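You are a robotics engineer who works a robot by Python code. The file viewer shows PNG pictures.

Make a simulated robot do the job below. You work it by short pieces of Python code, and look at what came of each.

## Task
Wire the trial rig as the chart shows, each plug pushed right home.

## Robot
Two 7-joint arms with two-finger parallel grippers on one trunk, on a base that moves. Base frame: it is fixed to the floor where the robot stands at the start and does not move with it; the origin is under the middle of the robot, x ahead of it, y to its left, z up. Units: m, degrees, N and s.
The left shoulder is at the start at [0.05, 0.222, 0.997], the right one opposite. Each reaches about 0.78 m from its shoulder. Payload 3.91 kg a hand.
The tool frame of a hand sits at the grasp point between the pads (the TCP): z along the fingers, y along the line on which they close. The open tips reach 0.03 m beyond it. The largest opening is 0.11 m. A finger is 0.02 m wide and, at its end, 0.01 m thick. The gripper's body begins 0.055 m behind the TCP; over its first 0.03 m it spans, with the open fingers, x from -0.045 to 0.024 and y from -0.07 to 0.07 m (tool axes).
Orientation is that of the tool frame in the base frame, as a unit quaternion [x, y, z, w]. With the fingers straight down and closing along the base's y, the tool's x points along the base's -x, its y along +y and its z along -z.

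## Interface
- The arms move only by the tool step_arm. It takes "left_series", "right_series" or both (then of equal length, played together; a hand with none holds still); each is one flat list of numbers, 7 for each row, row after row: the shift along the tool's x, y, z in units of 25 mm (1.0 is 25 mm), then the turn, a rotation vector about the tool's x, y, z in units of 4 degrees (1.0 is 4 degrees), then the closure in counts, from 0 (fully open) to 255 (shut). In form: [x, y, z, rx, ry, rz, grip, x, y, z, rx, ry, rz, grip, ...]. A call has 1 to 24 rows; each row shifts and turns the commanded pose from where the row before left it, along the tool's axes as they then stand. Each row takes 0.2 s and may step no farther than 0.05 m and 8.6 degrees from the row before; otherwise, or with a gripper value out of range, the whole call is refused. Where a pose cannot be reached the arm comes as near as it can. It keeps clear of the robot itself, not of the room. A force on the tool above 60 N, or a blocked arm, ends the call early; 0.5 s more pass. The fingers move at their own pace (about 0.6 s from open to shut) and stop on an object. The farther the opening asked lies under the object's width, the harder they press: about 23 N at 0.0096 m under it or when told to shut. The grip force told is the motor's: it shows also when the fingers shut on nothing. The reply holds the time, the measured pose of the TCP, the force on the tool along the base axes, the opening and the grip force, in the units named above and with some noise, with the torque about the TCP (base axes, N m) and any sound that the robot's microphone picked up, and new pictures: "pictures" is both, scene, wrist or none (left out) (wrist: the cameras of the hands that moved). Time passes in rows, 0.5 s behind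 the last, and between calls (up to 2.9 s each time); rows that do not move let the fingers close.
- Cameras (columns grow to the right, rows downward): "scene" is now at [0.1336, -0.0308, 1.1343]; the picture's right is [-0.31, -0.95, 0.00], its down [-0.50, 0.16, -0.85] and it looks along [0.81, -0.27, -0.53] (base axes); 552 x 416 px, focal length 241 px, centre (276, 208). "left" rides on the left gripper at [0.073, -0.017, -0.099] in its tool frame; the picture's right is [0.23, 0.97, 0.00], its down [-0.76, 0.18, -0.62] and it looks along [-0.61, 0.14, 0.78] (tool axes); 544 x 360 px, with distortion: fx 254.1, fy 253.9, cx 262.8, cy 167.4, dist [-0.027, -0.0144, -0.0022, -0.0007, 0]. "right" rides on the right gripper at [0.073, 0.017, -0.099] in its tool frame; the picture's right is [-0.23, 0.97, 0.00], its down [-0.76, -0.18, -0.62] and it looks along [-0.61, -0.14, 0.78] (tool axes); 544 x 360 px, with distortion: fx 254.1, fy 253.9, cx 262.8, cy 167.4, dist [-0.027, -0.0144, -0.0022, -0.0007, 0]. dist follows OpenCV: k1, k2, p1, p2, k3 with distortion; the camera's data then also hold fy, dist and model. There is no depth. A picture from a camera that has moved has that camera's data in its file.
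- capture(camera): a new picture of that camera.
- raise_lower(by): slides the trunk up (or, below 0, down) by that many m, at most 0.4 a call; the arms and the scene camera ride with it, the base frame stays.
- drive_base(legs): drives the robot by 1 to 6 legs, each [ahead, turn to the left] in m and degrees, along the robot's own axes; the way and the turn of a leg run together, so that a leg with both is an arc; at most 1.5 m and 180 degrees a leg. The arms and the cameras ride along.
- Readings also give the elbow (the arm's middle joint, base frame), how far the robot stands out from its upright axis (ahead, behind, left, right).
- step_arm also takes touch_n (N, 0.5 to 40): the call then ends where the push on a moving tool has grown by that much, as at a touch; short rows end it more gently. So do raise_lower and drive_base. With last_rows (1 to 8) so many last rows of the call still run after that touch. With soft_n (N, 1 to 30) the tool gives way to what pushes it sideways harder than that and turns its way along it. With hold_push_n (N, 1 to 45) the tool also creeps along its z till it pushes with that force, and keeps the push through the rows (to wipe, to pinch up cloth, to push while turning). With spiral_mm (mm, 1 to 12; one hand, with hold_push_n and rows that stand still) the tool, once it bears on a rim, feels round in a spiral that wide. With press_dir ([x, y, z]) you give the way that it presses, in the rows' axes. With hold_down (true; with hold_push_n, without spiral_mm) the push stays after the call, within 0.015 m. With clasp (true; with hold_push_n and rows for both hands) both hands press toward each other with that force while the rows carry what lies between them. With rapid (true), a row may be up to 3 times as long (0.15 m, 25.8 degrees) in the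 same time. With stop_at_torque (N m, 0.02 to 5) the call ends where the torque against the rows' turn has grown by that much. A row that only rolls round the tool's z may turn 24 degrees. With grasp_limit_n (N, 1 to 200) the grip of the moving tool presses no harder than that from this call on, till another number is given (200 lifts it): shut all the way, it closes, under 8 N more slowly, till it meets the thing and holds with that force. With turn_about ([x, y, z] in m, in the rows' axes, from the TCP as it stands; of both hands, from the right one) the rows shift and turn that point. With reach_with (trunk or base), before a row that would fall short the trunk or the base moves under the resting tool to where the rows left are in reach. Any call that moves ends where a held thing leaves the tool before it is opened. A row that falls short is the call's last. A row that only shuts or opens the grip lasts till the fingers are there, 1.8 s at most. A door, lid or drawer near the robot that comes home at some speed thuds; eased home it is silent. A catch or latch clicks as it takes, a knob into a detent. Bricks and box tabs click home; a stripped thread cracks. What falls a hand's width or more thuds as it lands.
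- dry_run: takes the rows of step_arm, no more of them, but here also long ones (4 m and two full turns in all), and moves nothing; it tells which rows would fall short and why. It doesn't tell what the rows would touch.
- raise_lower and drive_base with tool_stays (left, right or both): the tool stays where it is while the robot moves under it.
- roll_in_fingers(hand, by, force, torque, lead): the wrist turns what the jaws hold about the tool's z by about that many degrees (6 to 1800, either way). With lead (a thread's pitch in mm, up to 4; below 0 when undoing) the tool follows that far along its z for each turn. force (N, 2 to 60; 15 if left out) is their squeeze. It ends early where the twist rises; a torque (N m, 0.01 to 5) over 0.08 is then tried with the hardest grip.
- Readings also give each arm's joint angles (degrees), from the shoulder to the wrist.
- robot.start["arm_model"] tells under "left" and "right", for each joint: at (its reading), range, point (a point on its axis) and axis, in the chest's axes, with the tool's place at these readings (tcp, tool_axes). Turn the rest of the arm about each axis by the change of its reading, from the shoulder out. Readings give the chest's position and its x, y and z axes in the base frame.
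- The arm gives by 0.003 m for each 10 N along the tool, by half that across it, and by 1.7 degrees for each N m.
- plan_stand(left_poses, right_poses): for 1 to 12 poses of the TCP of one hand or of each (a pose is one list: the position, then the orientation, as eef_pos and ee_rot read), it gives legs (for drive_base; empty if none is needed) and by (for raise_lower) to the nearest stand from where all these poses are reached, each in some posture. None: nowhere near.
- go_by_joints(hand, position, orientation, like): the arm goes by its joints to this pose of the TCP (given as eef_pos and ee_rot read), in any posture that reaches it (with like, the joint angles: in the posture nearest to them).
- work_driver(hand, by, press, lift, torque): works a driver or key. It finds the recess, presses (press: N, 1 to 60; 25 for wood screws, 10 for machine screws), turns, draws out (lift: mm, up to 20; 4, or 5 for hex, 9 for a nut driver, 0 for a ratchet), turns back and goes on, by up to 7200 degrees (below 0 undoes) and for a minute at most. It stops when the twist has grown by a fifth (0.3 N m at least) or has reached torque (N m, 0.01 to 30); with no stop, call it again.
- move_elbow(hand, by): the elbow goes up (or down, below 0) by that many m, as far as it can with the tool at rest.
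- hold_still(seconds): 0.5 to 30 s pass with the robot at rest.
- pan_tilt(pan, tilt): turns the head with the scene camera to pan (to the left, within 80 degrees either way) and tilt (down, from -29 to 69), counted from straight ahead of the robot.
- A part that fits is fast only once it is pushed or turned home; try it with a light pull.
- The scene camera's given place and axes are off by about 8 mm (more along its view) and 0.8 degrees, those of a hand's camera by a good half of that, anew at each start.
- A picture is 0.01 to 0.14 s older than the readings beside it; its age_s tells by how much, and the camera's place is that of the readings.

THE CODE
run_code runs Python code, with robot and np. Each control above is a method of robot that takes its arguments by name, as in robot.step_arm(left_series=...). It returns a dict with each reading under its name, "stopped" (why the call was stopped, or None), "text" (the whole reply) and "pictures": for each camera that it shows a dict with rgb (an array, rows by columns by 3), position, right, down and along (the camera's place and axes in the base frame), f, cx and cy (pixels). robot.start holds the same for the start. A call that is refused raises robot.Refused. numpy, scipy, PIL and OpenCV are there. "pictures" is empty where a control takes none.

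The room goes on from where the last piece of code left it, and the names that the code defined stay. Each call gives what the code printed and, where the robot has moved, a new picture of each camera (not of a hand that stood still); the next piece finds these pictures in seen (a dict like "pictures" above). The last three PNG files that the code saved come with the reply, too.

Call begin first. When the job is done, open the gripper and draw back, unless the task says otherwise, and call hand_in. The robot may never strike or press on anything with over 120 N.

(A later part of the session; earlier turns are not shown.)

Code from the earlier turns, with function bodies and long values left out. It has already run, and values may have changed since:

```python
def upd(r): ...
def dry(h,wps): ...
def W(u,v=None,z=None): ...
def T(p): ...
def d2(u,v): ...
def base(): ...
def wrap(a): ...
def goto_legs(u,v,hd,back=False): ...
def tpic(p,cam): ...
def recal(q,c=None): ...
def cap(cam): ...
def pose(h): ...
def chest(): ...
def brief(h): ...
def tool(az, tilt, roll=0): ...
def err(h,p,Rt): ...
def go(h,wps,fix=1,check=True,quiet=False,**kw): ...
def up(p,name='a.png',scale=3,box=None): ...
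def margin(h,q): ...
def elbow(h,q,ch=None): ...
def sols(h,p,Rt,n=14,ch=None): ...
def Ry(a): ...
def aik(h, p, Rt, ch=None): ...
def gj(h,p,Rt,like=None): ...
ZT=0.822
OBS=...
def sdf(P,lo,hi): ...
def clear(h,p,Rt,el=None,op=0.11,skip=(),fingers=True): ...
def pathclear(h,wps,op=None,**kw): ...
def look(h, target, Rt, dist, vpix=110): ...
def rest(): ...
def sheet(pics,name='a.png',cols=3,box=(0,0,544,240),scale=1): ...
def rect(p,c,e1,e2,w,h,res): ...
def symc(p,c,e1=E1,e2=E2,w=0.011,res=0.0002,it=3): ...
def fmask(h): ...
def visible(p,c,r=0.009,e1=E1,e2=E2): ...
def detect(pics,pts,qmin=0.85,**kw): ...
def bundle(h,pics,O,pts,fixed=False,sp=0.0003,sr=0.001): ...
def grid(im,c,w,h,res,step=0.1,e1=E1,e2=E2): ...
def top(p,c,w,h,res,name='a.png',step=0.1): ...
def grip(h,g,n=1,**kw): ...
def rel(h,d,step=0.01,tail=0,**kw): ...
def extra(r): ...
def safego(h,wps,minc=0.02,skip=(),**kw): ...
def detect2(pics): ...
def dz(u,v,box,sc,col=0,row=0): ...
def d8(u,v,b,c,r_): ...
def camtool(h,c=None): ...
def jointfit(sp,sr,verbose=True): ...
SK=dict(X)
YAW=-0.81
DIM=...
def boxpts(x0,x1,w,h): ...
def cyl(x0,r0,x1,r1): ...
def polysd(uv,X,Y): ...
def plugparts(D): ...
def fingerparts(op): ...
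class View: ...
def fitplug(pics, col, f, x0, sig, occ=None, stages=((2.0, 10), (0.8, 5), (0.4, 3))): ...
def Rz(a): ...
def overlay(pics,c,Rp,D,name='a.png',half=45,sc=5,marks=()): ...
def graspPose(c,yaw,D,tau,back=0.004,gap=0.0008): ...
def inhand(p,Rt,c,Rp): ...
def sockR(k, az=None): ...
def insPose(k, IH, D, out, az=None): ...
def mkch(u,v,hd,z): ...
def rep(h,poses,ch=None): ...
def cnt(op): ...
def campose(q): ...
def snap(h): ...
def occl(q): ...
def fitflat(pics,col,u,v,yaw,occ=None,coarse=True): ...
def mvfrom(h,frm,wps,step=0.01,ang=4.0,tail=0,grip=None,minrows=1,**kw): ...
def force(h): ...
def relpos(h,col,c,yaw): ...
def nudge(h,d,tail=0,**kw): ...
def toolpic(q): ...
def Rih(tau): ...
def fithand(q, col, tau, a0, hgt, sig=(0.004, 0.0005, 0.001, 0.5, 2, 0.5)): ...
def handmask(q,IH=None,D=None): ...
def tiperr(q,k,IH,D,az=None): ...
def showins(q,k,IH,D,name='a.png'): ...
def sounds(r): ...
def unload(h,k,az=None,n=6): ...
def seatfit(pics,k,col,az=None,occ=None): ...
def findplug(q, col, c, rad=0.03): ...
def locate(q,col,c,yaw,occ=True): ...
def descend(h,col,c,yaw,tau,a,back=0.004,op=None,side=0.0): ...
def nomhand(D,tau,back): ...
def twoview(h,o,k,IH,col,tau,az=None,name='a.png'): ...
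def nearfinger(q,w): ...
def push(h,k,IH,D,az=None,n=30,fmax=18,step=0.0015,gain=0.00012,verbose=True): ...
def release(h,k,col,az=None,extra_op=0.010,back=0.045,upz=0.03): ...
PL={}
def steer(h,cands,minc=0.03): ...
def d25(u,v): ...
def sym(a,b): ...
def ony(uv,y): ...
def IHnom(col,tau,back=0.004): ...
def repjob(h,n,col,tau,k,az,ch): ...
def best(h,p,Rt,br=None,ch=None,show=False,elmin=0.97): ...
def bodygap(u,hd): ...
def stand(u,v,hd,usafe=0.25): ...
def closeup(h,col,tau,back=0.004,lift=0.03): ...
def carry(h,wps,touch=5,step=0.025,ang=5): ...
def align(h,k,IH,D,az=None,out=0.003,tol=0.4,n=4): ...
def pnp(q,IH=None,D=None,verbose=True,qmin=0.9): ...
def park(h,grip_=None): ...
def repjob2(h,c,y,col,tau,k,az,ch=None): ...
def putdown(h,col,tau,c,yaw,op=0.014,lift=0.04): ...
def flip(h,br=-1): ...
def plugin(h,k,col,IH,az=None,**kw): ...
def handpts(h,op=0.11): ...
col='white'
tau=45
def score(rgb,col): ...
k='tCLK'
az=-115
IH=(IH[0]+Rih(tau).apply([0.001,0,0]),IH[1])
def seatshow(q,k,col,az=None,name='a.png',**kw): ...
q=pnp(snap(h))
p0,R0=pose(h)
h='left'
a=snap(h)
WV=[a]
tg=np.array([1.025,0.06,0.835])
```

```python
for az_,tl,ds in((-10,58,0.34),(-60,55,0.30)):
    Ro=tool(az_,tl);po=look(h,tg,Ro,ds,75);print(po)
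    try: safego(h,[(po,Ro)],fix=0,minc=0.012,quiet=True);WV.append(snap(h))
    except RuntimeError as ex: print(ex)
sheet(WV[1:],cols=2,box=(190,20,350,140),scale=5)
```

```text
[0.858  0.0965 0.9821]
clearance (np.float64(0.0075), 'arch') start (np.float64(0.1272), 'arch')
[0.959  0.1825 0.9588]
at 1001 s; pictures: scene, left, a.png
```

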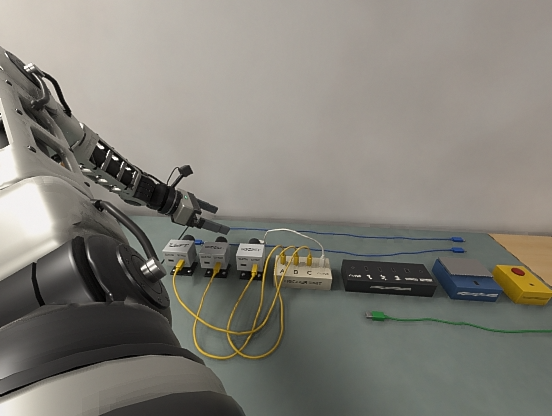

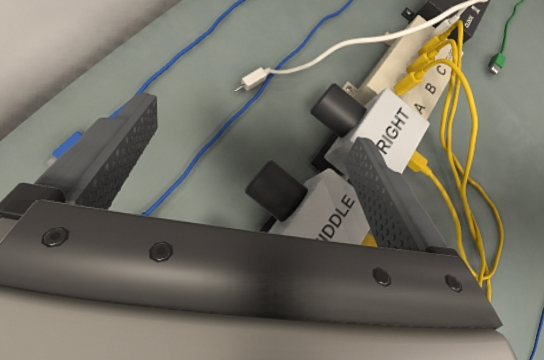

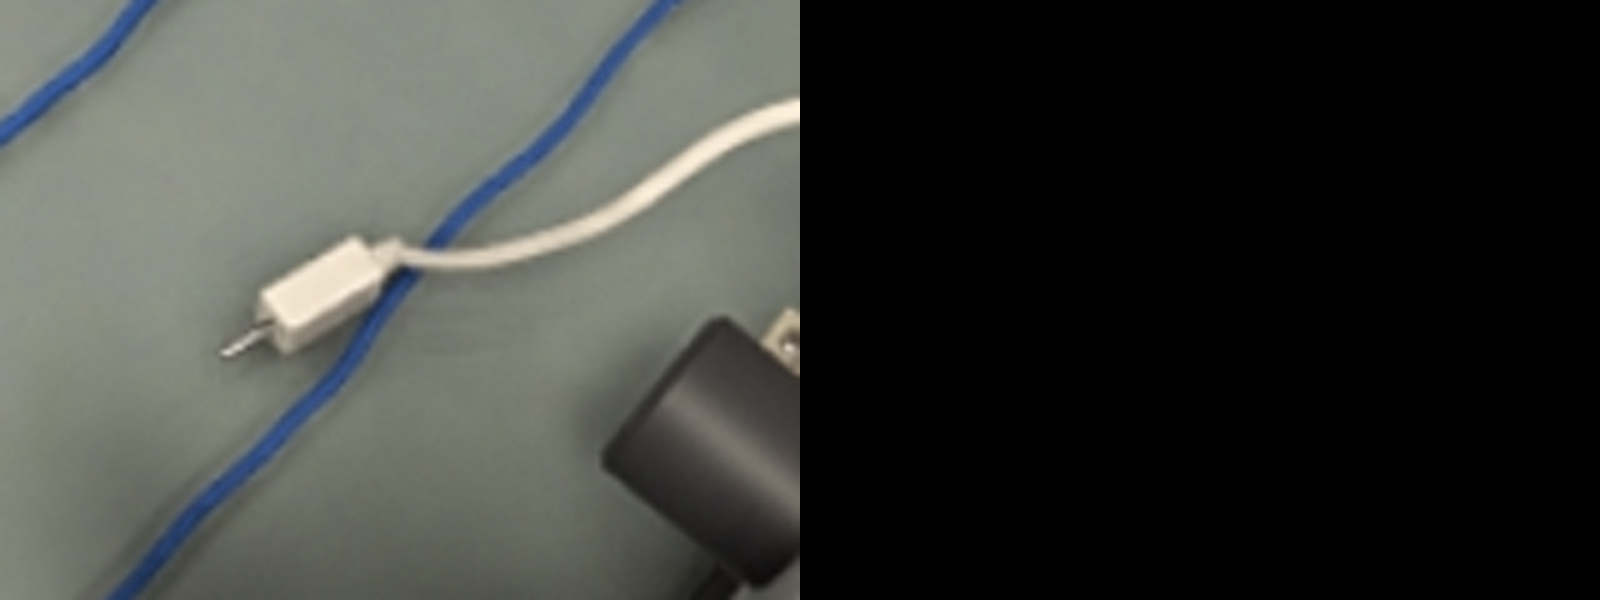

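```python
col='white';D=DIM[col];tau=5
c,yaw,e=fitflat(WV,col,1.025,0.06,76,coarse=False);print(c,yaw,e)
safego(h,[([0.90,0.2,1.12],tool(-30,60))],fix=0,quiet=True)
flip(h,1);grip(h,cnt(0.020))
G=graspPose(c,yaw,D,tau);rep(h,[('pick',G),('place',graspPose([0.72,-0.28,0],-110,D,tau))])
safego(h,[([0.93,0.14,1.10],tool(30,40))],fix=0,quiet=True)
r=upd(robot.raise_lower(by=1.11-chest()[0][2]))
safego(h,[(G[0]+[0,0.03,0.12],tool(70,12)),(G[0]+[0,0.01,0.05],G[1])],fix=0,minc=0.01)
a=snap(h);c,yaw,e=fitflat([a],col,c[0],c[1],yaw,occ=[occl(a)],coarse=False);print(c,yaw,e);overlay([a],c,Rz(yaw),D);
```

```text
[1.0245 0.0617 0.8275] 76.67432294258428 0.29392007094974193
pick:   [  79   68 -101   51  -84   72  111] m43 elz1.13 d0.546  [  79   68 -101   51   96  -72  -69] m43 elz1.13 d0.546
place:   [ 81  37 -99  87 -96  70  -7] m45 elz1.12 d0.451  [  45   26  -44   87   50 -100  160] m12 elz0.98 d0.451
left t 1012.3 p [1.0231 0.0692 0.8983] z [ 0.017  0.08  -0.997] x [0.225 0.971 0.082] F [-0.4  0.8 -0.3] M [-0.01  0.03  0.02] open 0.0197 gf 0.1 J [ 74  74 -73  58 -99  91 112] elb [0.771 0.203 1.091] stopped None
[1.0245 0.0612 0.8275] 76.85786776781453 0.14711517181652947
at 1012 s; pictures: scene, right, left, a.png
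```

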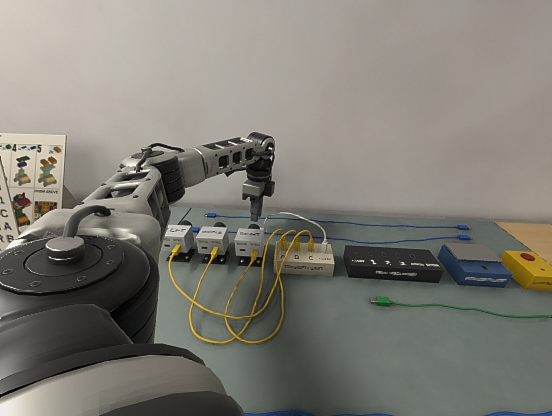

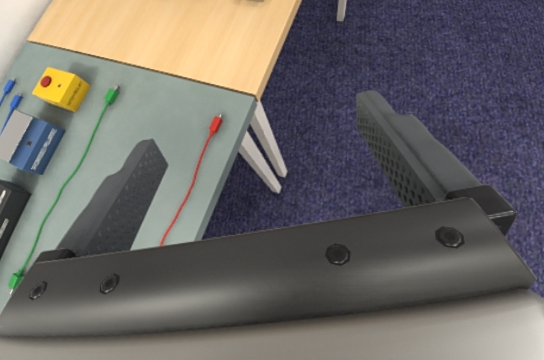

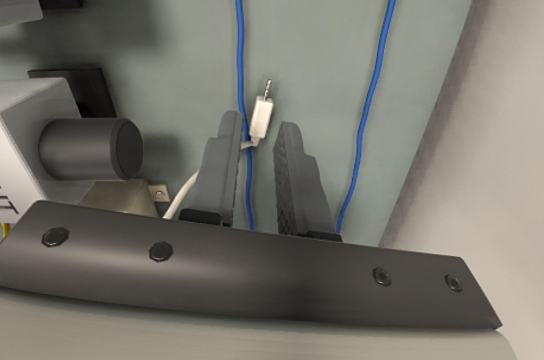

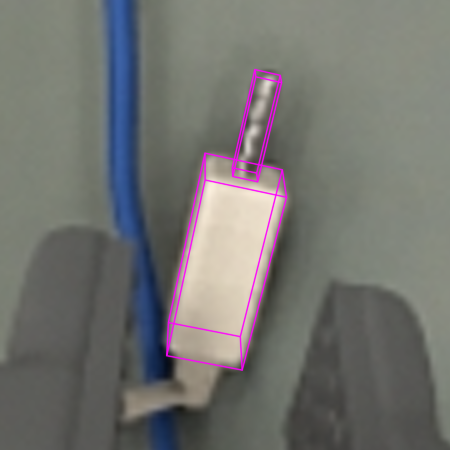

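```python
G=graspPose(c,yaw,D,tau,back=0.0,gap=0.016)
r=mvfrom(h,a['tcp'],[G],touch_n=3,tail=1);print(r['stopped'])
a=snap(h);c,yaw,e=fitflat([a],col,c[0],c[1],yaw,occ=[occl(a)],coarse=False);print(c,yaw,e)
G=graspPose(c,yaw,D,tau,back=0.0,gap=0.016);mvfrom(h,a['tcp'],[G])
r=mvfrom(h,G,[graspPose(c,yaw,D,tau,back=0.0,gap=0.0035)],touch_n=2.5,step=0.001,tail=1);print(r['stopped'],snap(h)['tcp'][0][2]-graspPose(c,yaw,D,tau,0,0)[0][2])
nudge(h,[0,0,0.0005]);grip(h,255,2)
r=rel(h,[0,0,0.03],touch_n=4,tail=1);up(snap(h),box=(200,60,330,190),scale=4)
```

```text
None
[1.0245 0.0612 0.8275] 79.30052283270477 0.2913919479243887
stopped in row 14 (left hand): the force on the tool changed by as much as was asked; the commanded pose now lies on the row's line, as far along as the tool got 0.004336996837761231
left t 1021.1 p [1.026  0.062  0.8846] z [ 0.014  0.09  -0.996] x [0.182 0.979 0.091] F [-0.2  0.4  0.4] M [-0.02  0.02  0.04] open 0.0107 gf 23.0 J [  73   72  -73   56 -100   90  114] elb [0.775 0.19  1.089] stopped None
at 1021 s; pictures: scene, left, a.png
```

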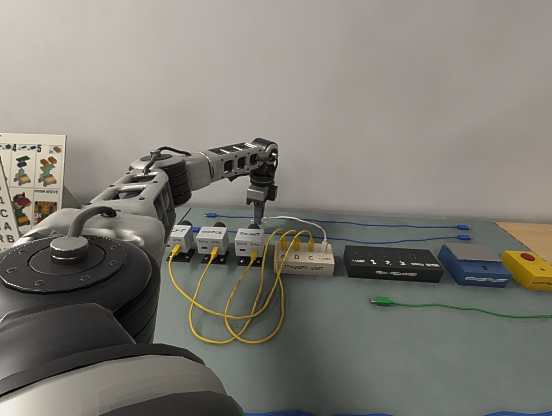

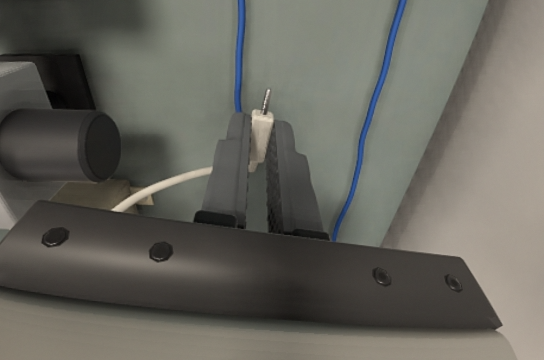

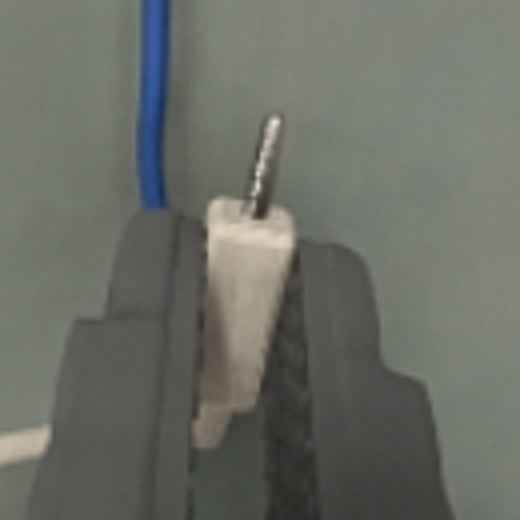

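```python
p0,R0=pose(h)
G=graspPose([0.715,-0.275,0],-125,D,tau,back=0.0,gap=0.010)
carry(h,[(p0+[0,0,0.06],R0),([1.02,-0.02,1.01],tool(35,25)),([1.0,-0.16,1.02],tool(-15,30)),([0.91,-0.28,1.01],tool(-70,25)),([0.75,-0.28,0.95],tool(-115,10)),G],touch=3)
r=rel(h,[0,0,-0.010],step=0.001,touch_n=2.5)
nudge(h,[0,0,0.0005]);grip(h,cnt(0.026),2)
rel(h,[0,0,0.05],step=0.01,touch_n=4,tail=1,quiet=True)
a=snap(h);top(a,[0.73,-0.26,ZT+0.005],0.1,0.08,0.0003,'a.png',0.02);
```

```text
left t 1054.0 p [ 0.7138 -0.2783  0.8538] z [-0.052 -0.073 -0.996] x [-0.572 -0.815  0.089] F [-0.3  1.   0.8] M [ 0.01 -0.01 -0.03] open 0.0107 gf 22.7 J [  75   38  -83   90 -100   83  -22] elb [0.77  0.022 1.057] stopped stopped in row 10 (left hand): the force on the tool changed by as much as was asked; the commanded pose now lies on the row's line, as far along as the tool got
at 1058 s; pictures: scene, left, a.png
```

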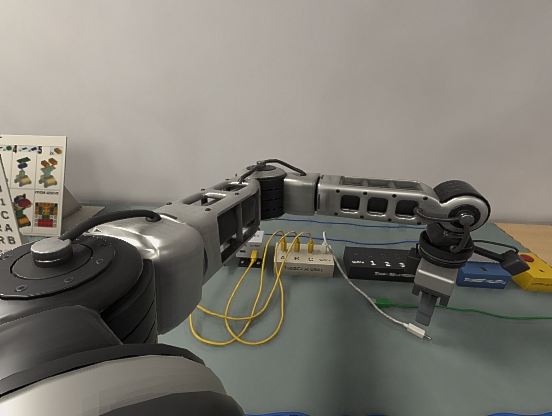

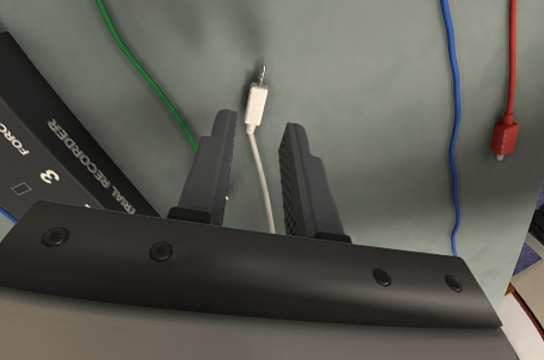

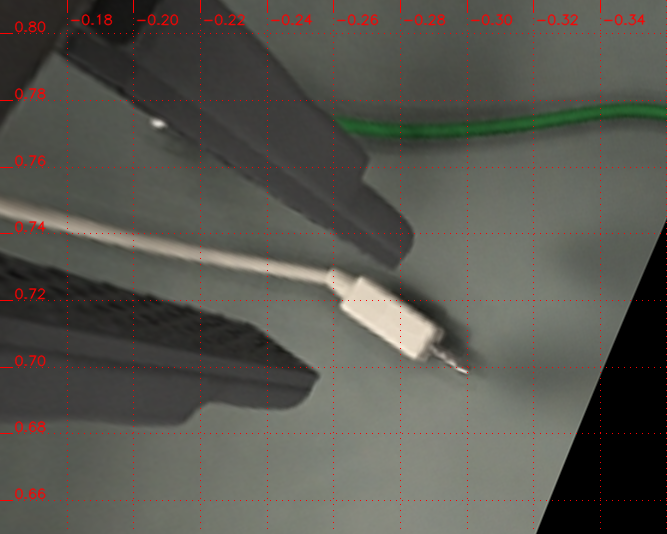

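```python
PL['whL']=locate(a,'white',[0.714,-0.276],-125);print(PL['whL'])
def mm(h,poses,ch,br):
    out=[]
    for p,Rt in poses:
        b=best(h,p,Rt,br,ch);
        if b is None or b[3]>0.578: return -1,None
        out.append(b)
    return min(b[2] for b in out),out
def search(h,poses,br,us=(0.15,0.22,0.28),vs=np.arange(-0.45,0.07,0.085),hds=(-40,-20,0,20,40),zs=(1.05,1.14,1.22),n=4):
    res=[]
    for u in us:
        for v in vs:
            for hd in hds:
                for z in zs:
                    m,o=mm(h,poses,mkch(u,v,hd,z),br)
                    if m>0: res.append((m,(u,round(v,2),hd,z),o))
    res.sort(key=lambda t:-t[0])
    for m,st,o in res[:n]: print(h,br,round(m),st,[b[0].round().astype(int).tolist() for b in o])
c,yaw,_=PL['whL'];G=graspPose(c,yaw,D,45);IHn=IHnom('white',45)
search('right',[G,insPose('rCLK',IHn,D,0,-115)],-1)
for br in(1,-1): rep('left',[('pick',G),('ins170',insPose('rCLK',IHn,D,0,170)),('ins-160',insPose('rCLK',IHn,D,0,-160))]);break
```

```text
(array([ 0.7148, -0.2762,  0.8275]), np.float64(-124.5205329983427), np.float64(0.17946905609191385))
right -1 23 (0.15, np.float64(-0.02), 40, 1.22) [[74, 62, -119, 61, 92, -92, -16], [15, 66, -14, 44, 117, -60, -80]]
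right -1 22 (0.28, np.float64(0.06), 20, 1.22) [[79, 57, -122, 84, 83, -93, -5], [13, 61, -12, 68, 106, -62, -73]]
right -1 22 (0.28, np.float64(-0.02), 20, 1.22) [[81, 45, -125, 82, 92, -93, 3], [18, 59, -23, 79, 99, -53, -58]]
right -1 22 (0.28, np.float64(-0.28), 40, 1.22) [[81, 33, -125, 74, 113, -91, 20], [55, 72, -85, 97, 68, -19, 9]]
pick:   [ 39  50 -45  96 -88  62 -48] m48 elz0.97 d0.423  [ 74  58 -94  96 117 -40 124] m47 elz1.07 d0.423
ins170:   [  98   52 -119  108 -138   78  -69] m26 elz1.14 d0.377  [  91   54 -109  108   39  -82  107] m33 elz1.12 d0.377
ins-160:   [  99   36 -121   90 -119   92  -50] m23 elz1.15 d0.443  [  99   36 -121   90   61  -92  130] m23 elz1.15 d0.443
at 1058 s; pictures: none, as the robot has not moved
```

```python
tau=45;G=graspPose(c,yaw,D,tau)
safego(h,[(G[0]+[0,0,0.035],G[1])],fix=0,minc=0.012,skip=('arch',),touch_n=4)
a=snap(h);c,yaw,e=fitflat([a],col,c[0],c[1],yaw,occ=[occl(a)],coarse=False);print(c,yaw,e);overlay([a],c,Rz(yaw),D);
```

```text
left t 1059.2 p [ 0.7275 -0.2623  0.8853] z [-0.397 -0.581 -0.71 ] x [-0.404 -0.584  0.704] F [-0.4  0.9  0.4] M [0.01 0.01 0.03] open 0.0259 gf 0.0 J [ 58  57 -66  98 -76  54 -47] elb [0.775 0.136 1.031] stopped None
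[ 0.7137 -0.2768  0.8275] -125.84917847985828 0.29821570935611946
at 1059 s; pictures: scene, left, a.png
```

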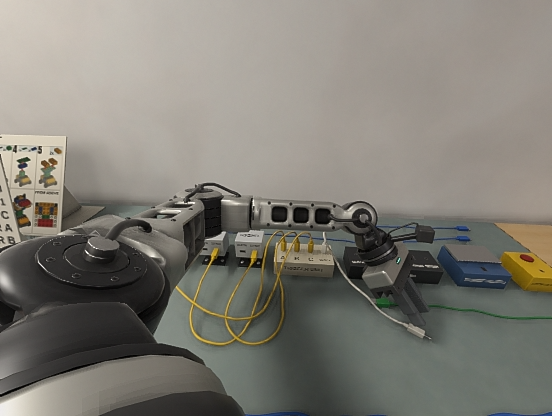

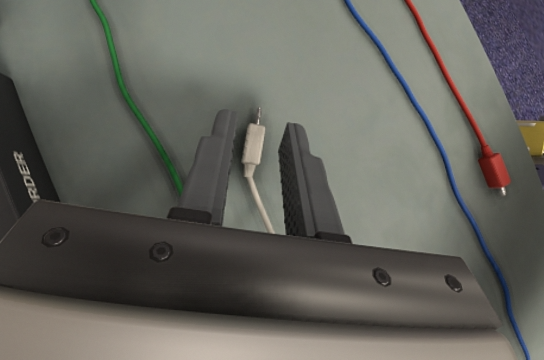

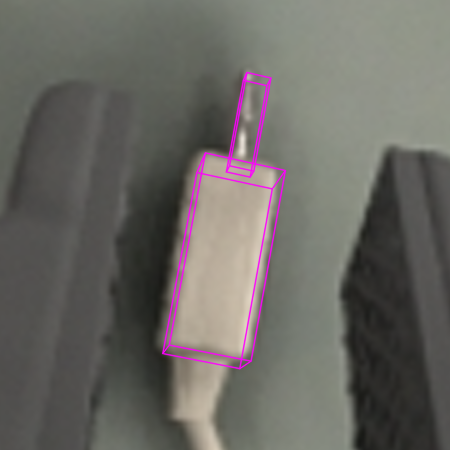

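```python
c,yaw=descend(h,col,c,yaw,tau,a,back=0.005)
grip(h,255,2);r=rel(h,[0,0,0.03],touch_n=4,tail=1)
IH=IHnom('white',45,0.005);q=snap(h);overlay([toolpic(q)],*IH,D,sc=6);
```

```text
touch True z-nominal mm -0.2 [-0.5  0.3 -0.3]
plug [ 0.7154 -0.2796  0.8275] -143.0 0.67 corr [ 1.6 -1.5  0. ]
left t 1069.0 p [ 0.7281 -0.269   0.8793] z [-0.501 -0.501 -0.705] x [-0.493 -0.504  0.709] F [1.1 0.2 0.4] M [-0.    0.01  0.01] open 0.0112 gf 23.3 J [ 58  52 -64  89 -70  63 -61] elb [0.77  0.106 1.023] stopped None
at 1069 s; pictures: scene, left, a.png
```

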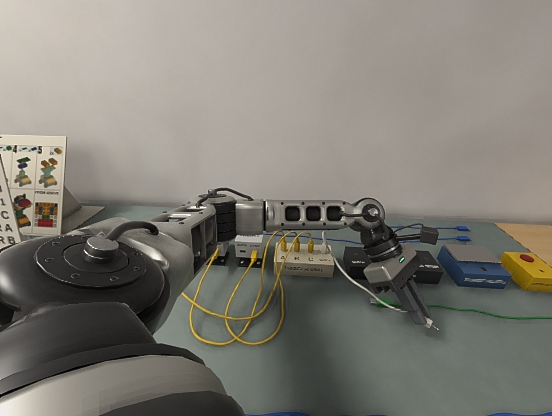

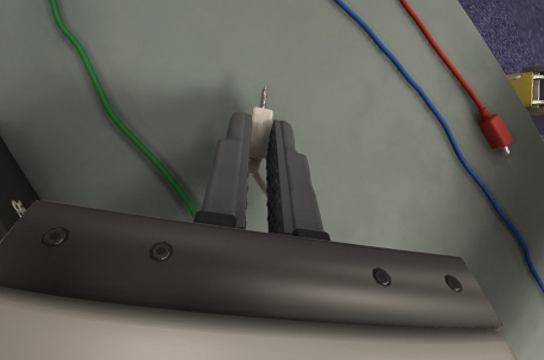

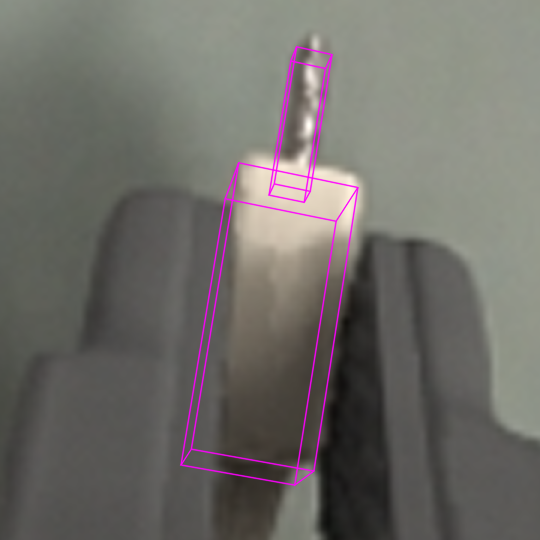

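```python
IH=(IH[0]+Rih(tau).apply([0.0012,0,0]),IH[1])
k='rCLK';az=-160
P=insPose(k,IH,D,D['pl']+0.02,az);p0,R0=pose(h)
wps=[(p0+[0.01,0,0.08],R0),([0.80,-0.24,0.97],P[1]),(P[0]+[0,0,0.02],P[1]),P]
print(pathclear(h,wps,skip=('arch',)))
carry(h,wps,touch=4)
q=align(h,k,IH,D,az);showins(q,k,IH,D);brief(h)
```

```text
(np.float64(0.0393), 'rec')
pnp ['r1', 'r2', 'rCLK'] shift mm [-1.4 -0.9 -1.3] res px 0.17
align [[-18.0, 1.3, 0.1], [-4.4, 0.2, -0.5], [-5.3, -0.1, 0.5], [-5.4, -0.1, 0.6], [-5.3, 0.3, -0.5]] [0.3 0.  0.1] F [ 0.2  0.5 -0.6]
left t 1084.2 p [ 0.8691 -0.205   0.9153] z [ 0.665  0.238 -0.707] x [-0.666 -0.238 -0.707] F [ 0.2  0.5 -0.6] M [ 0.04  0.01 -0.03] open 0.0112 gf 22.9 J [ 101   37 -120   91 -118   93  -53] elb [0.773 0.017 1.158] stopped None
at 1084 s; pictures: scene, left, a.png
```

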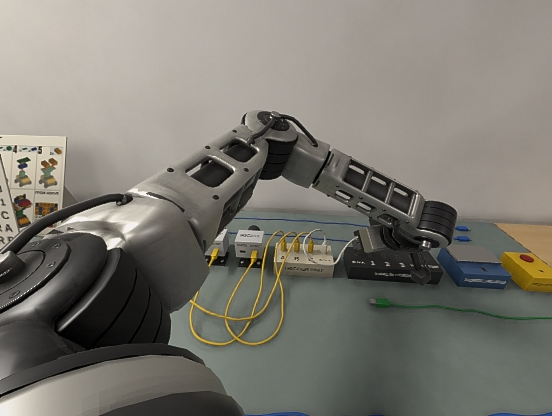

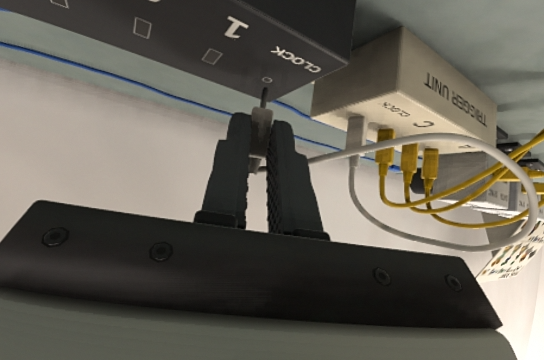

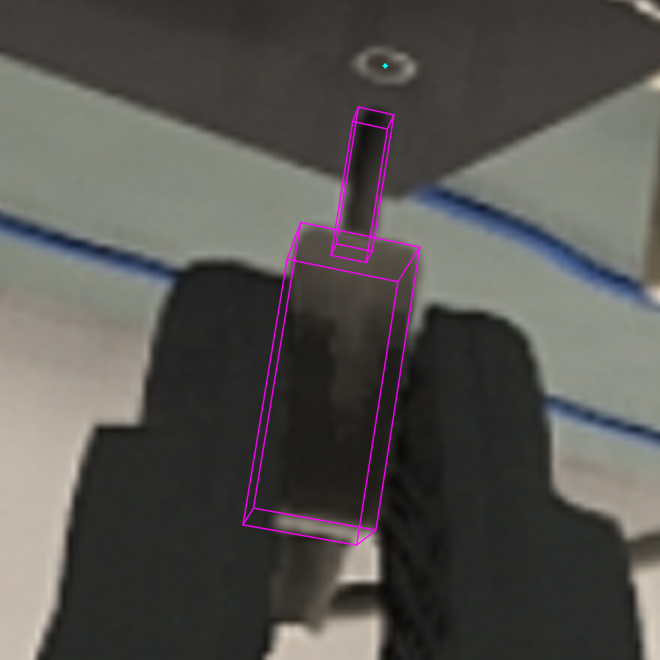

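```python
q,e,F,heard=push(h,k,IH,D,az)
assert heard and F[0]<-15
q=release(h,k,col,az);seatshow(q,k,col,az,sc=6);
```

```text
depth:force -4.8:-1 -2.5:0 -1.1:-1 -0.1:0 0.9:1 1.6:2 3.5:3 5.6:2 6.9:4 7.3:6 6.9:8 7.5:10 8.1:11 11.9:9* 12.4:10 12.6:14 12.4:17 12.8:19 | F [-18.8  -1.1  -1.1] tip [12.8 -0.3 -2.4] ['heard: snap'] None
unloaded [-0.7  1.8  1.6]
pnp ['r1', 'r2', 'r3'] shift mm [-1.9 -1.1 -0.8] res px 0.05
at 1104 s; pictures: scene, left, a.png
```

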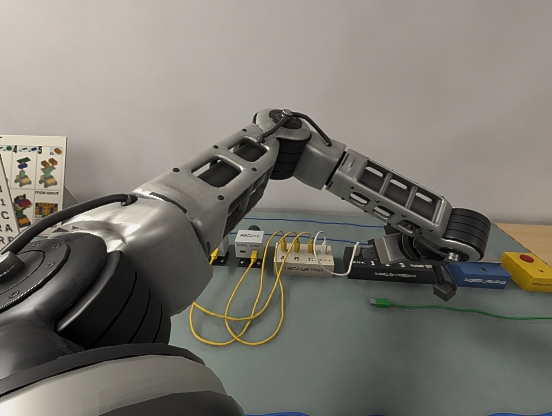

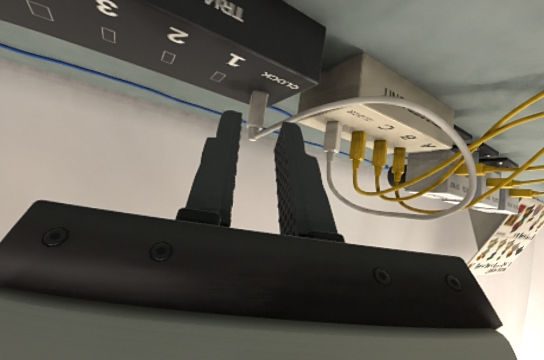

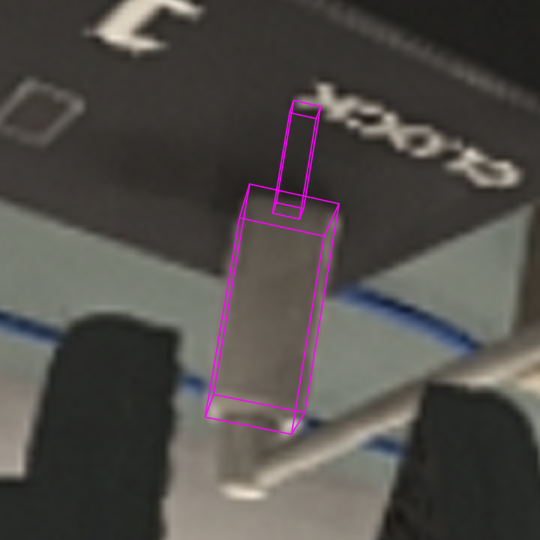

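```python
OBS['arch']=([0.78,-0.205,ZT],[0.91,0.02,0.965])
p0,R0=pose(h);carry(h,[(p0+[-0.03,-0.01,0.05],R0),(p0+[-0.05,-0.01,0.16],R0)],touch=4)
r=upd(robot.raise_lower(by=0.04))
print(dry(h,[([0.78,-0.15,1.14],tool(-45,50))])[:100])
cp,cR=chest();hd=base()[2];p=cp+cR@np.array([0.48,0.28,0.03]);Rt=tool(hd+12,60)
gj(h,p,Rt,best(h,p,Rt,-1,elmin=cp[2]-0.03,show=True)[0]);grip(h,0)
col='blue';D=DIM[col];c,yaw,_=PL['blu2R'];G=graspPose(c,yaw,D,45);IHn=IHnom(col,45)
search('right',[G,insPose('r1',IHn,D,0,-90.8)],-1,us=(0.288,),vs=np.arange(-0.44,-0.1,0.04),hds=(25,35,45,55),zs=(1.02,1.06,1.10,1.14))
c,yaw,_=PL['blueFarR'];G=graspPose(c,yaw,D,45)
search('right',[G],-1,us=(0.293,),vs=np.arange(-0.44,-0.1,0.04),hds=(55,65,75),zs=(0.98,1.02,1.06))
```

```text
every row is in reach
[  84.   62.  -55.  127.   48.  -95. -117.] [0.788 0.142 1.154] 17.0 0.298
left t 1116.9 p [ 0.807  -0.1942  1.1885] z [ 0.675 -0.546 -0.497] x [ 0.383 -0.316  0.868] F [-0.1  0.1  0.6] M [0.02 0.   0.  ] open 0.0212 gf 0.1 J [ 134   65 -112  127   57  -76 -103] elb [0.761 0.182 1.251] stopped None
right -1 29 (0.288, np.float64(-0.28), 45, 1.14) [[78, 57, -118, 31, 77, -82, -63], [22, 88, -42, 96, 127, -40, -61]]
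right -1 27 (0.288, np.float64(-0.32), 45, 1.14) [[79, 52, -119, 29, 79, -84, -61], [23, 79, -35, 95, 111, -45, -49]]
right -1 26 (0.288, np.float64(-0.4), 55, 1.14) [[81, 62, -121, 40, 80, -88, -52], [50, 87, -70, 98, 117, -32, -44]]
right -1 25 (0.288, np.float64(-0.32), 45, 1.1) [[86, 57, -119, 38, 74, -90, -60], [30, 82, -38, 98, 113, -47, -45]]
right -1 25 (0.293, np.float64(-0.44), 75, 1.06) [[88, 86, -119, 30, 74, -90, -69]]
right -1 23 (0.293, np.float64(-0.36), 65, 1.02) [[95, 81, -113, 28, 63, -92, -77]]
right -1 21 (0.293, np.float64(-0.4), 65, 1.02) [[99, 76, -123, 29, 69, -94, -73]]
right -1 18 (0.293, np.float64(-0.36), 65, 0.98) [[112, 81, -124, 30, 58, -97, -80]]
at 1118 s; pictures: scene, right, left
```

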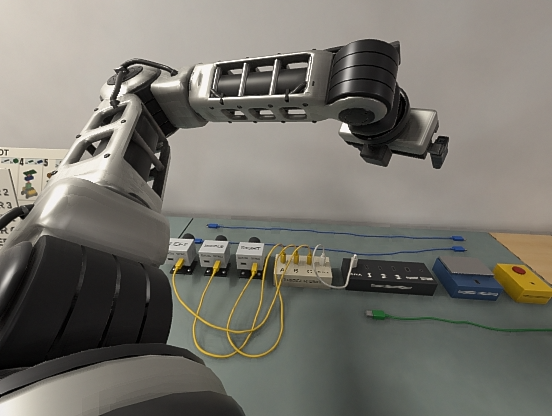

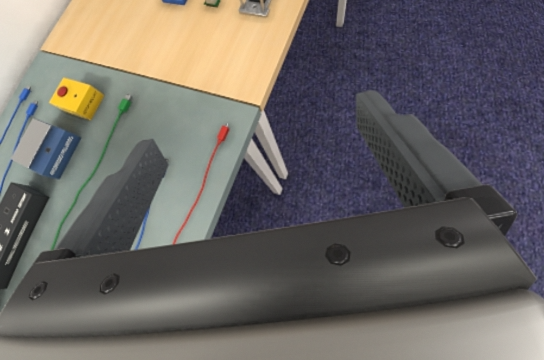

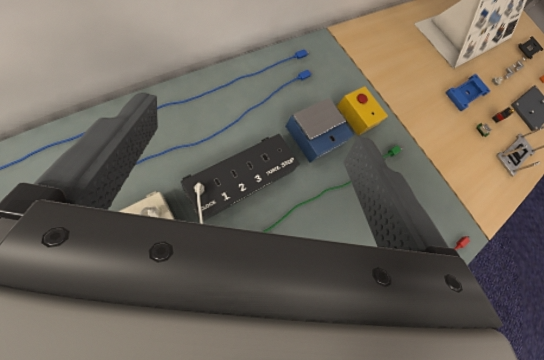

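```python
stand(0.288,-0.32,47);upd(robot.pan_tilt(pan=-40,tilt=35))
h='right';col='blue';D=DIM[col];tau=45;c,yaw,_=PL['blu2R'];G=graspPose(c,yaw,D,tau)
flip(h);grip(h,cnt(0.030))
safego(h,[([0.88,-0.44,1.10],tool(-20,45))],fix=0,quiet=True)
r=upd(robot.raise_lower(by=1.09-chest()[0][2]))
safego(h,[([0.98,-0.52,0.96],tool(-70,45)),(G[0]+[0,0,0.035],G[1])],fix=0,minc=0.012)
a=snap(h);c,yaw,e=locate(a,col,c,yaw);print(c,yaw,e);overlay([a],c,Rz(yaw),D);
```

```text
last leg 0.071 took 1.3
stand [ 0.287 -0.303 46.3  ] chest [ 0.287 -0.302  1.157] []
right t 1139.4 p [ 1.0341 -0.5391  0.8832] z [-0.003 -0.705 -0.71 ] x [ 0.005 -0.71   0.705] F [ 0.7 -0.1  0.6] M [ 0.02 -0.01 -0.01] open 0.0301 gf 0.0 J [  63   64  -56   45   33 -106  -72] elb [ 0.764 -0.502  1.031] stopped None
[ 1.0348 -0.5564  0.826 ] -87.82162937338025 0.13602241418630917
at 1139 s; pictures: scene, right, left, a.png
```

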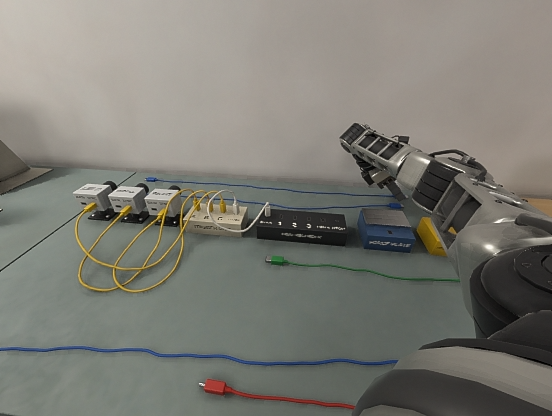

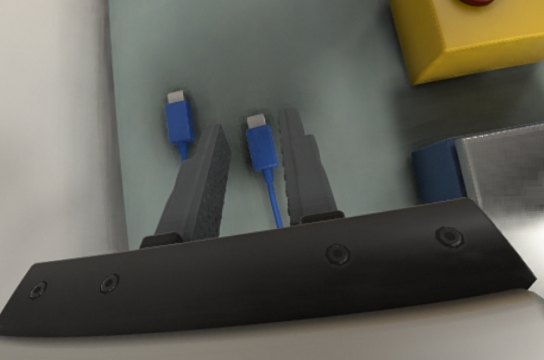

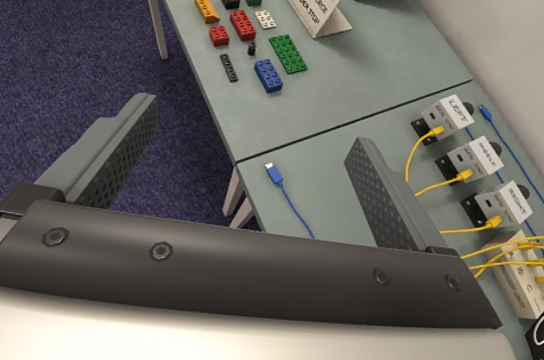

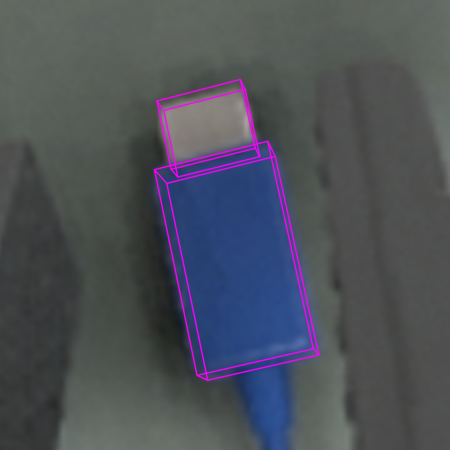

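```python
def descend(h,col,c,yaw,tau,a,back=0.004,side=0.0,lift0=0.0003):
    D=DIM[col]
    def GP(c,yaw,gap):
        p,Rt=graspPose(c,yaw,D,tau,back,gap);return p+Rz(yaw).apply([0,side,0]),Rt
    def refit(c,yaw):
        a=snap(h);c2,y2,e=fitflat([a],col,c[0],c[1],yaw,occ=[occl(a)],coarse=False)
        if e>0.35 or abs(y2-yaw)>8 or np.linalg.norm(c2-c)>0.006: overlay([a],c2,Rz(y2),D);raise RuntimeError('poor fit %s %s %s'%(c2,y2,e))
        return a,c2,y2,e
    r=mvfrom(h,a['tcp'],[GP(c,yaw,0.016)],touch_n=4,tail=1)
    if r['stopped']: raise RuntimeError(r['stopped'])
    a,c,yaw,e=refit(c,yaw)
    G=GP(c,yaw,0.016);mvfrom(h,a['tcp'],[G]);
    r=mvfrom(h,G,[GP(c,yaw,0.005)],touch_n=3,step=0.003)
    if r['stopped']: brief(h);raise RuntimeError(r['stopped'])
    a,c,yaw,e=refit(c,yaw);d=GP(c,yaw,0)[0]-a['tcp'][0];d[2]=0;nudge(h,d*0.9,tail=1)
    r=rel(h,[0,0,-0.009],step=0.0007,touch_n=2.5,quiet=True)
    nudge(h,[0,0,lift0],tail=1)
    a,c,yaw,e=refit(c,yaw);d=GP(c,yaw,0)[0]-a['tcp'][0]
    print('touch',bool(r['stopped']),'plug',c,round(yaw,1),round(e,2),'off mm',(d*1000).round(1),force(h).round(1))
    if d[2]<-0.0028: raise RuntimeError('touched high')
    d[2]=0
    if np.linalg.norm(d)>0.001: nudge(h,d*0.8,tail=1)
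    return c,yaw
c,yaw=descend(h,col,c,yaw,tau,a)
IH=closeup(h,col,tau);brief(h)
```

```text
touch True plug [ 1.0349 -0.5555  0.826 ] -88.3 0.14 off mm [-0.2  0.  -0.1] [-0.1 -0.5 -0.1]
open 0.016 gf 23.3
None []
in hand [ 0.0171  0.0005 -0.0248 -0.0284 -0.0458  0.7093] nom 0.0159 -0.0247 e 0.056 open 0.016
right t 1148.6 p [ 1.0336 -0.5388  0.8808] z [ 0.025 -0.703 -0.71 ] x [ 0.022 -0.71   0.704] F [-0.7  0.   0.1] M [-0.02 -0.01  0.01] open 0.016 gf 23.5 J [  60   66  -55   48   34 -105  -71] elb [ 0.76  -0.51   1.033] stopped None
at 1149 s; pictures: scene, right, a.png
```

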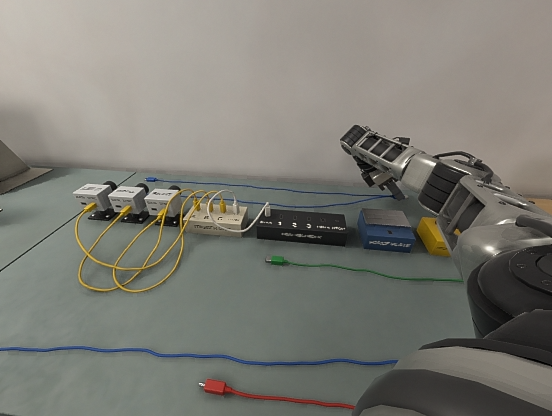

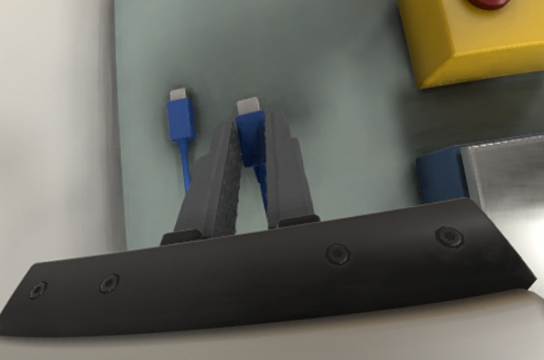

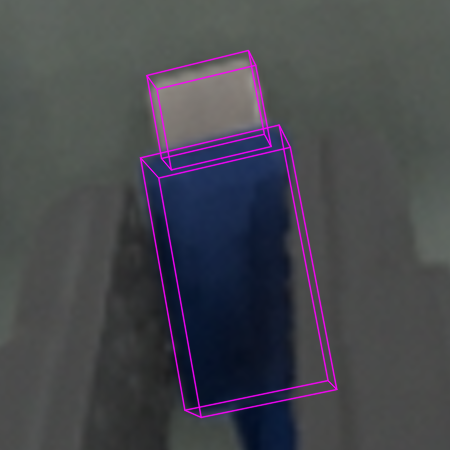

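```python
k='r1';az=-90+YAW
P=insPose(k,IH,D,D['pl']+0.02,az);p0,R0=pose(h)
wps=[(p0+[-0.01,0,0.06],R0),([0.93,-0.38,1.0],P[1]),(P[0]+[0,-0.04,0.03],P[1]),P]
print(pathclear(h,wps,skip=('arch',)))
carry(h,wps)
q=align(h,k,IH,D,az);showins(q,k,IH,D);brief(h)
```

```text
(np.float64(0.0339), 'rec')
pnp: no sockets
align [[-18.6, 0.8, -1.5], [-3.8, -0.2, 0.5], [-3.6, -0.0, 0.5], [-3.7, -0.1, 0.5], [-3.2, -0.4, -0.8]] [ 0.2  0.2 -0.3] F [-0.1  0.2  0.3]
right t 1168.9 p [ 0.8889 -0.255   0.9065] z [ 0.009  0.709 -0.705] x [-0.016 -0.705 -0.709] F [-0.1  0.2  0.3] M [-0.04  0.02 -0.01] open 0.016 gf 23.1 J [ 42  91 -51 100 122 -46 -49] elb [ 0.711 -0.616  1.084] stopped None
at 1169 s; pictures: scene, right, a.png
```

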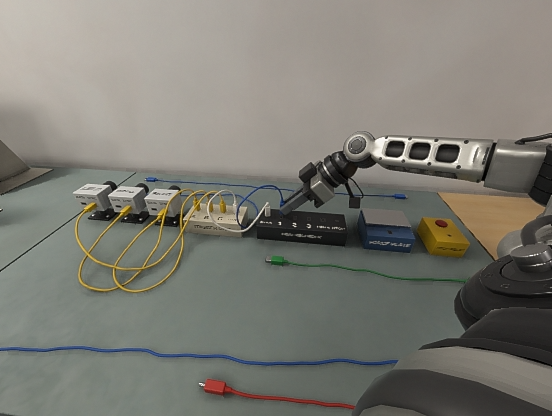

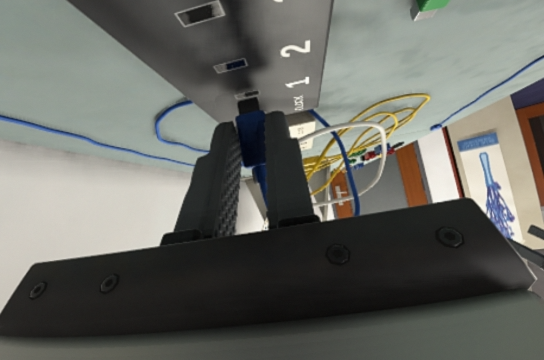

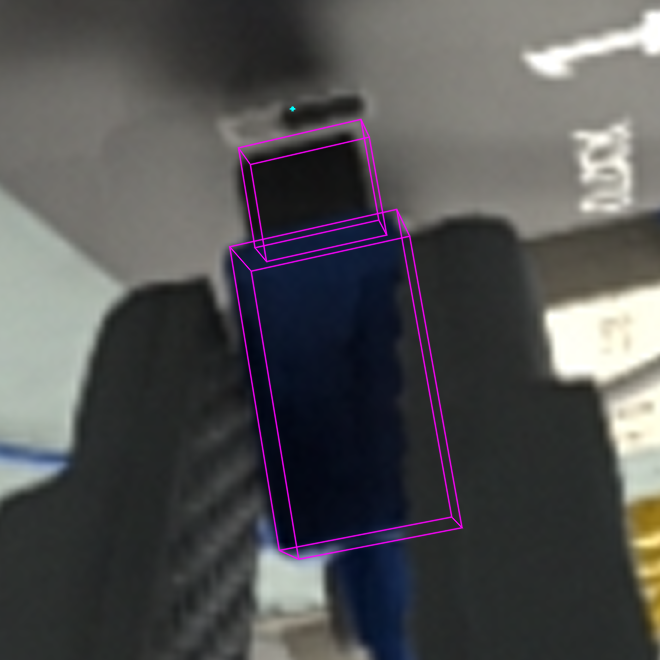

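```python
q,e,F,heard=push(h,k,IH,D,az,step=0.0012);showins(q,k,IH,D);
```

```text
depth:force -2.5:0 -0.7:0 0.7:1 0.2:0 2.0:3 2.1:3 2.2:4 3.6:5 4.1:6 5.0:8 5.0:11 5.3:11 4.9:11 7.9:10* 9.4:10 9.9:11 9.9:13 9.4:14 9.3:16 9.5:19 | F [-18.6  -0.4  -0.9] tip [ 9.5  1.1 -1. ] ['heard: snap'] None
at 1183 s; pictures: scene, right, a.png
```

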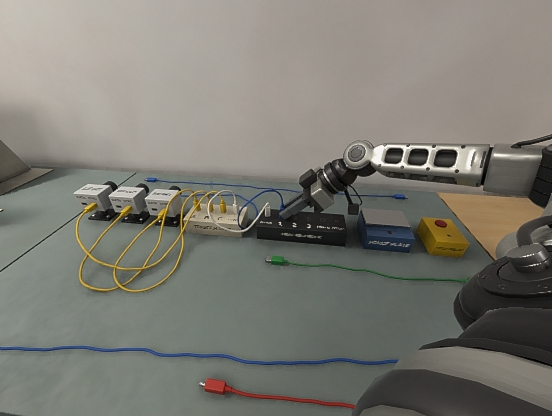

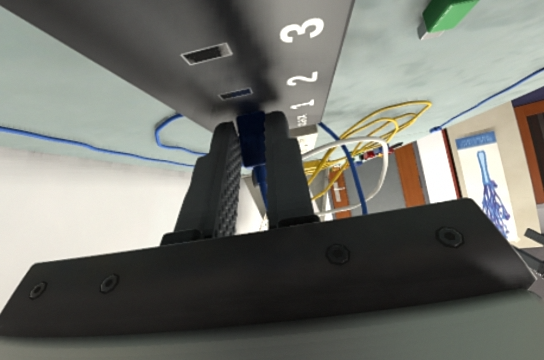

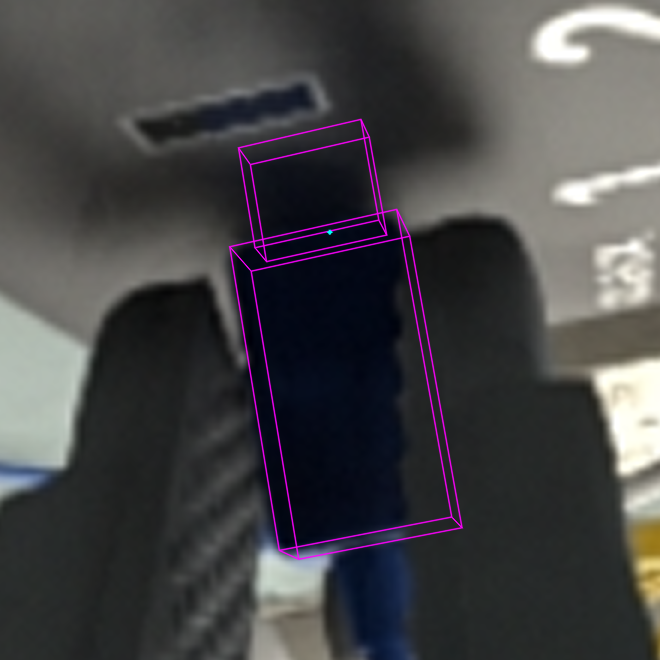

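```python
q=release(h,k,col,az);seatshow(q,k,col,az,'b.png',sc=5)
OBS['arch']=([0.78,-0.245,ZT],[0.95,0.02,0.975])
p0,R0=pose(h);carry(h,[(p0+[0,-0.04,0.05],R0),(p0+[-0.01,-0.06,0.15],R0)],touch=4)
safego(h,[([0.88,-0.30,1.10],tool(-10,45)),([0.88,-0.17,1.08],tool(10,50))],fix=0,grip=0)
up(snap(h),box=(0,0,544,240),scale=3)
```

```text
unloaded [-2.6  2.9 -1.5]
pnp: no sockets
right t 1202.8 p [ 0.8804 -0.1693  1.0786] z [ 0.757  0.128 -0.64 ] x [0.629 0.119 0.768] F [0.1 0.4 0.3] M [-0.01 -0.01 -0.03] open 0.1098 gf 0.1 J [-29 136  34 112  73 -71 -85] elb [ 0.709 -0.472  1.272] stopped None
at 1203 s; pictures: scene, right, b.png, a.png
```

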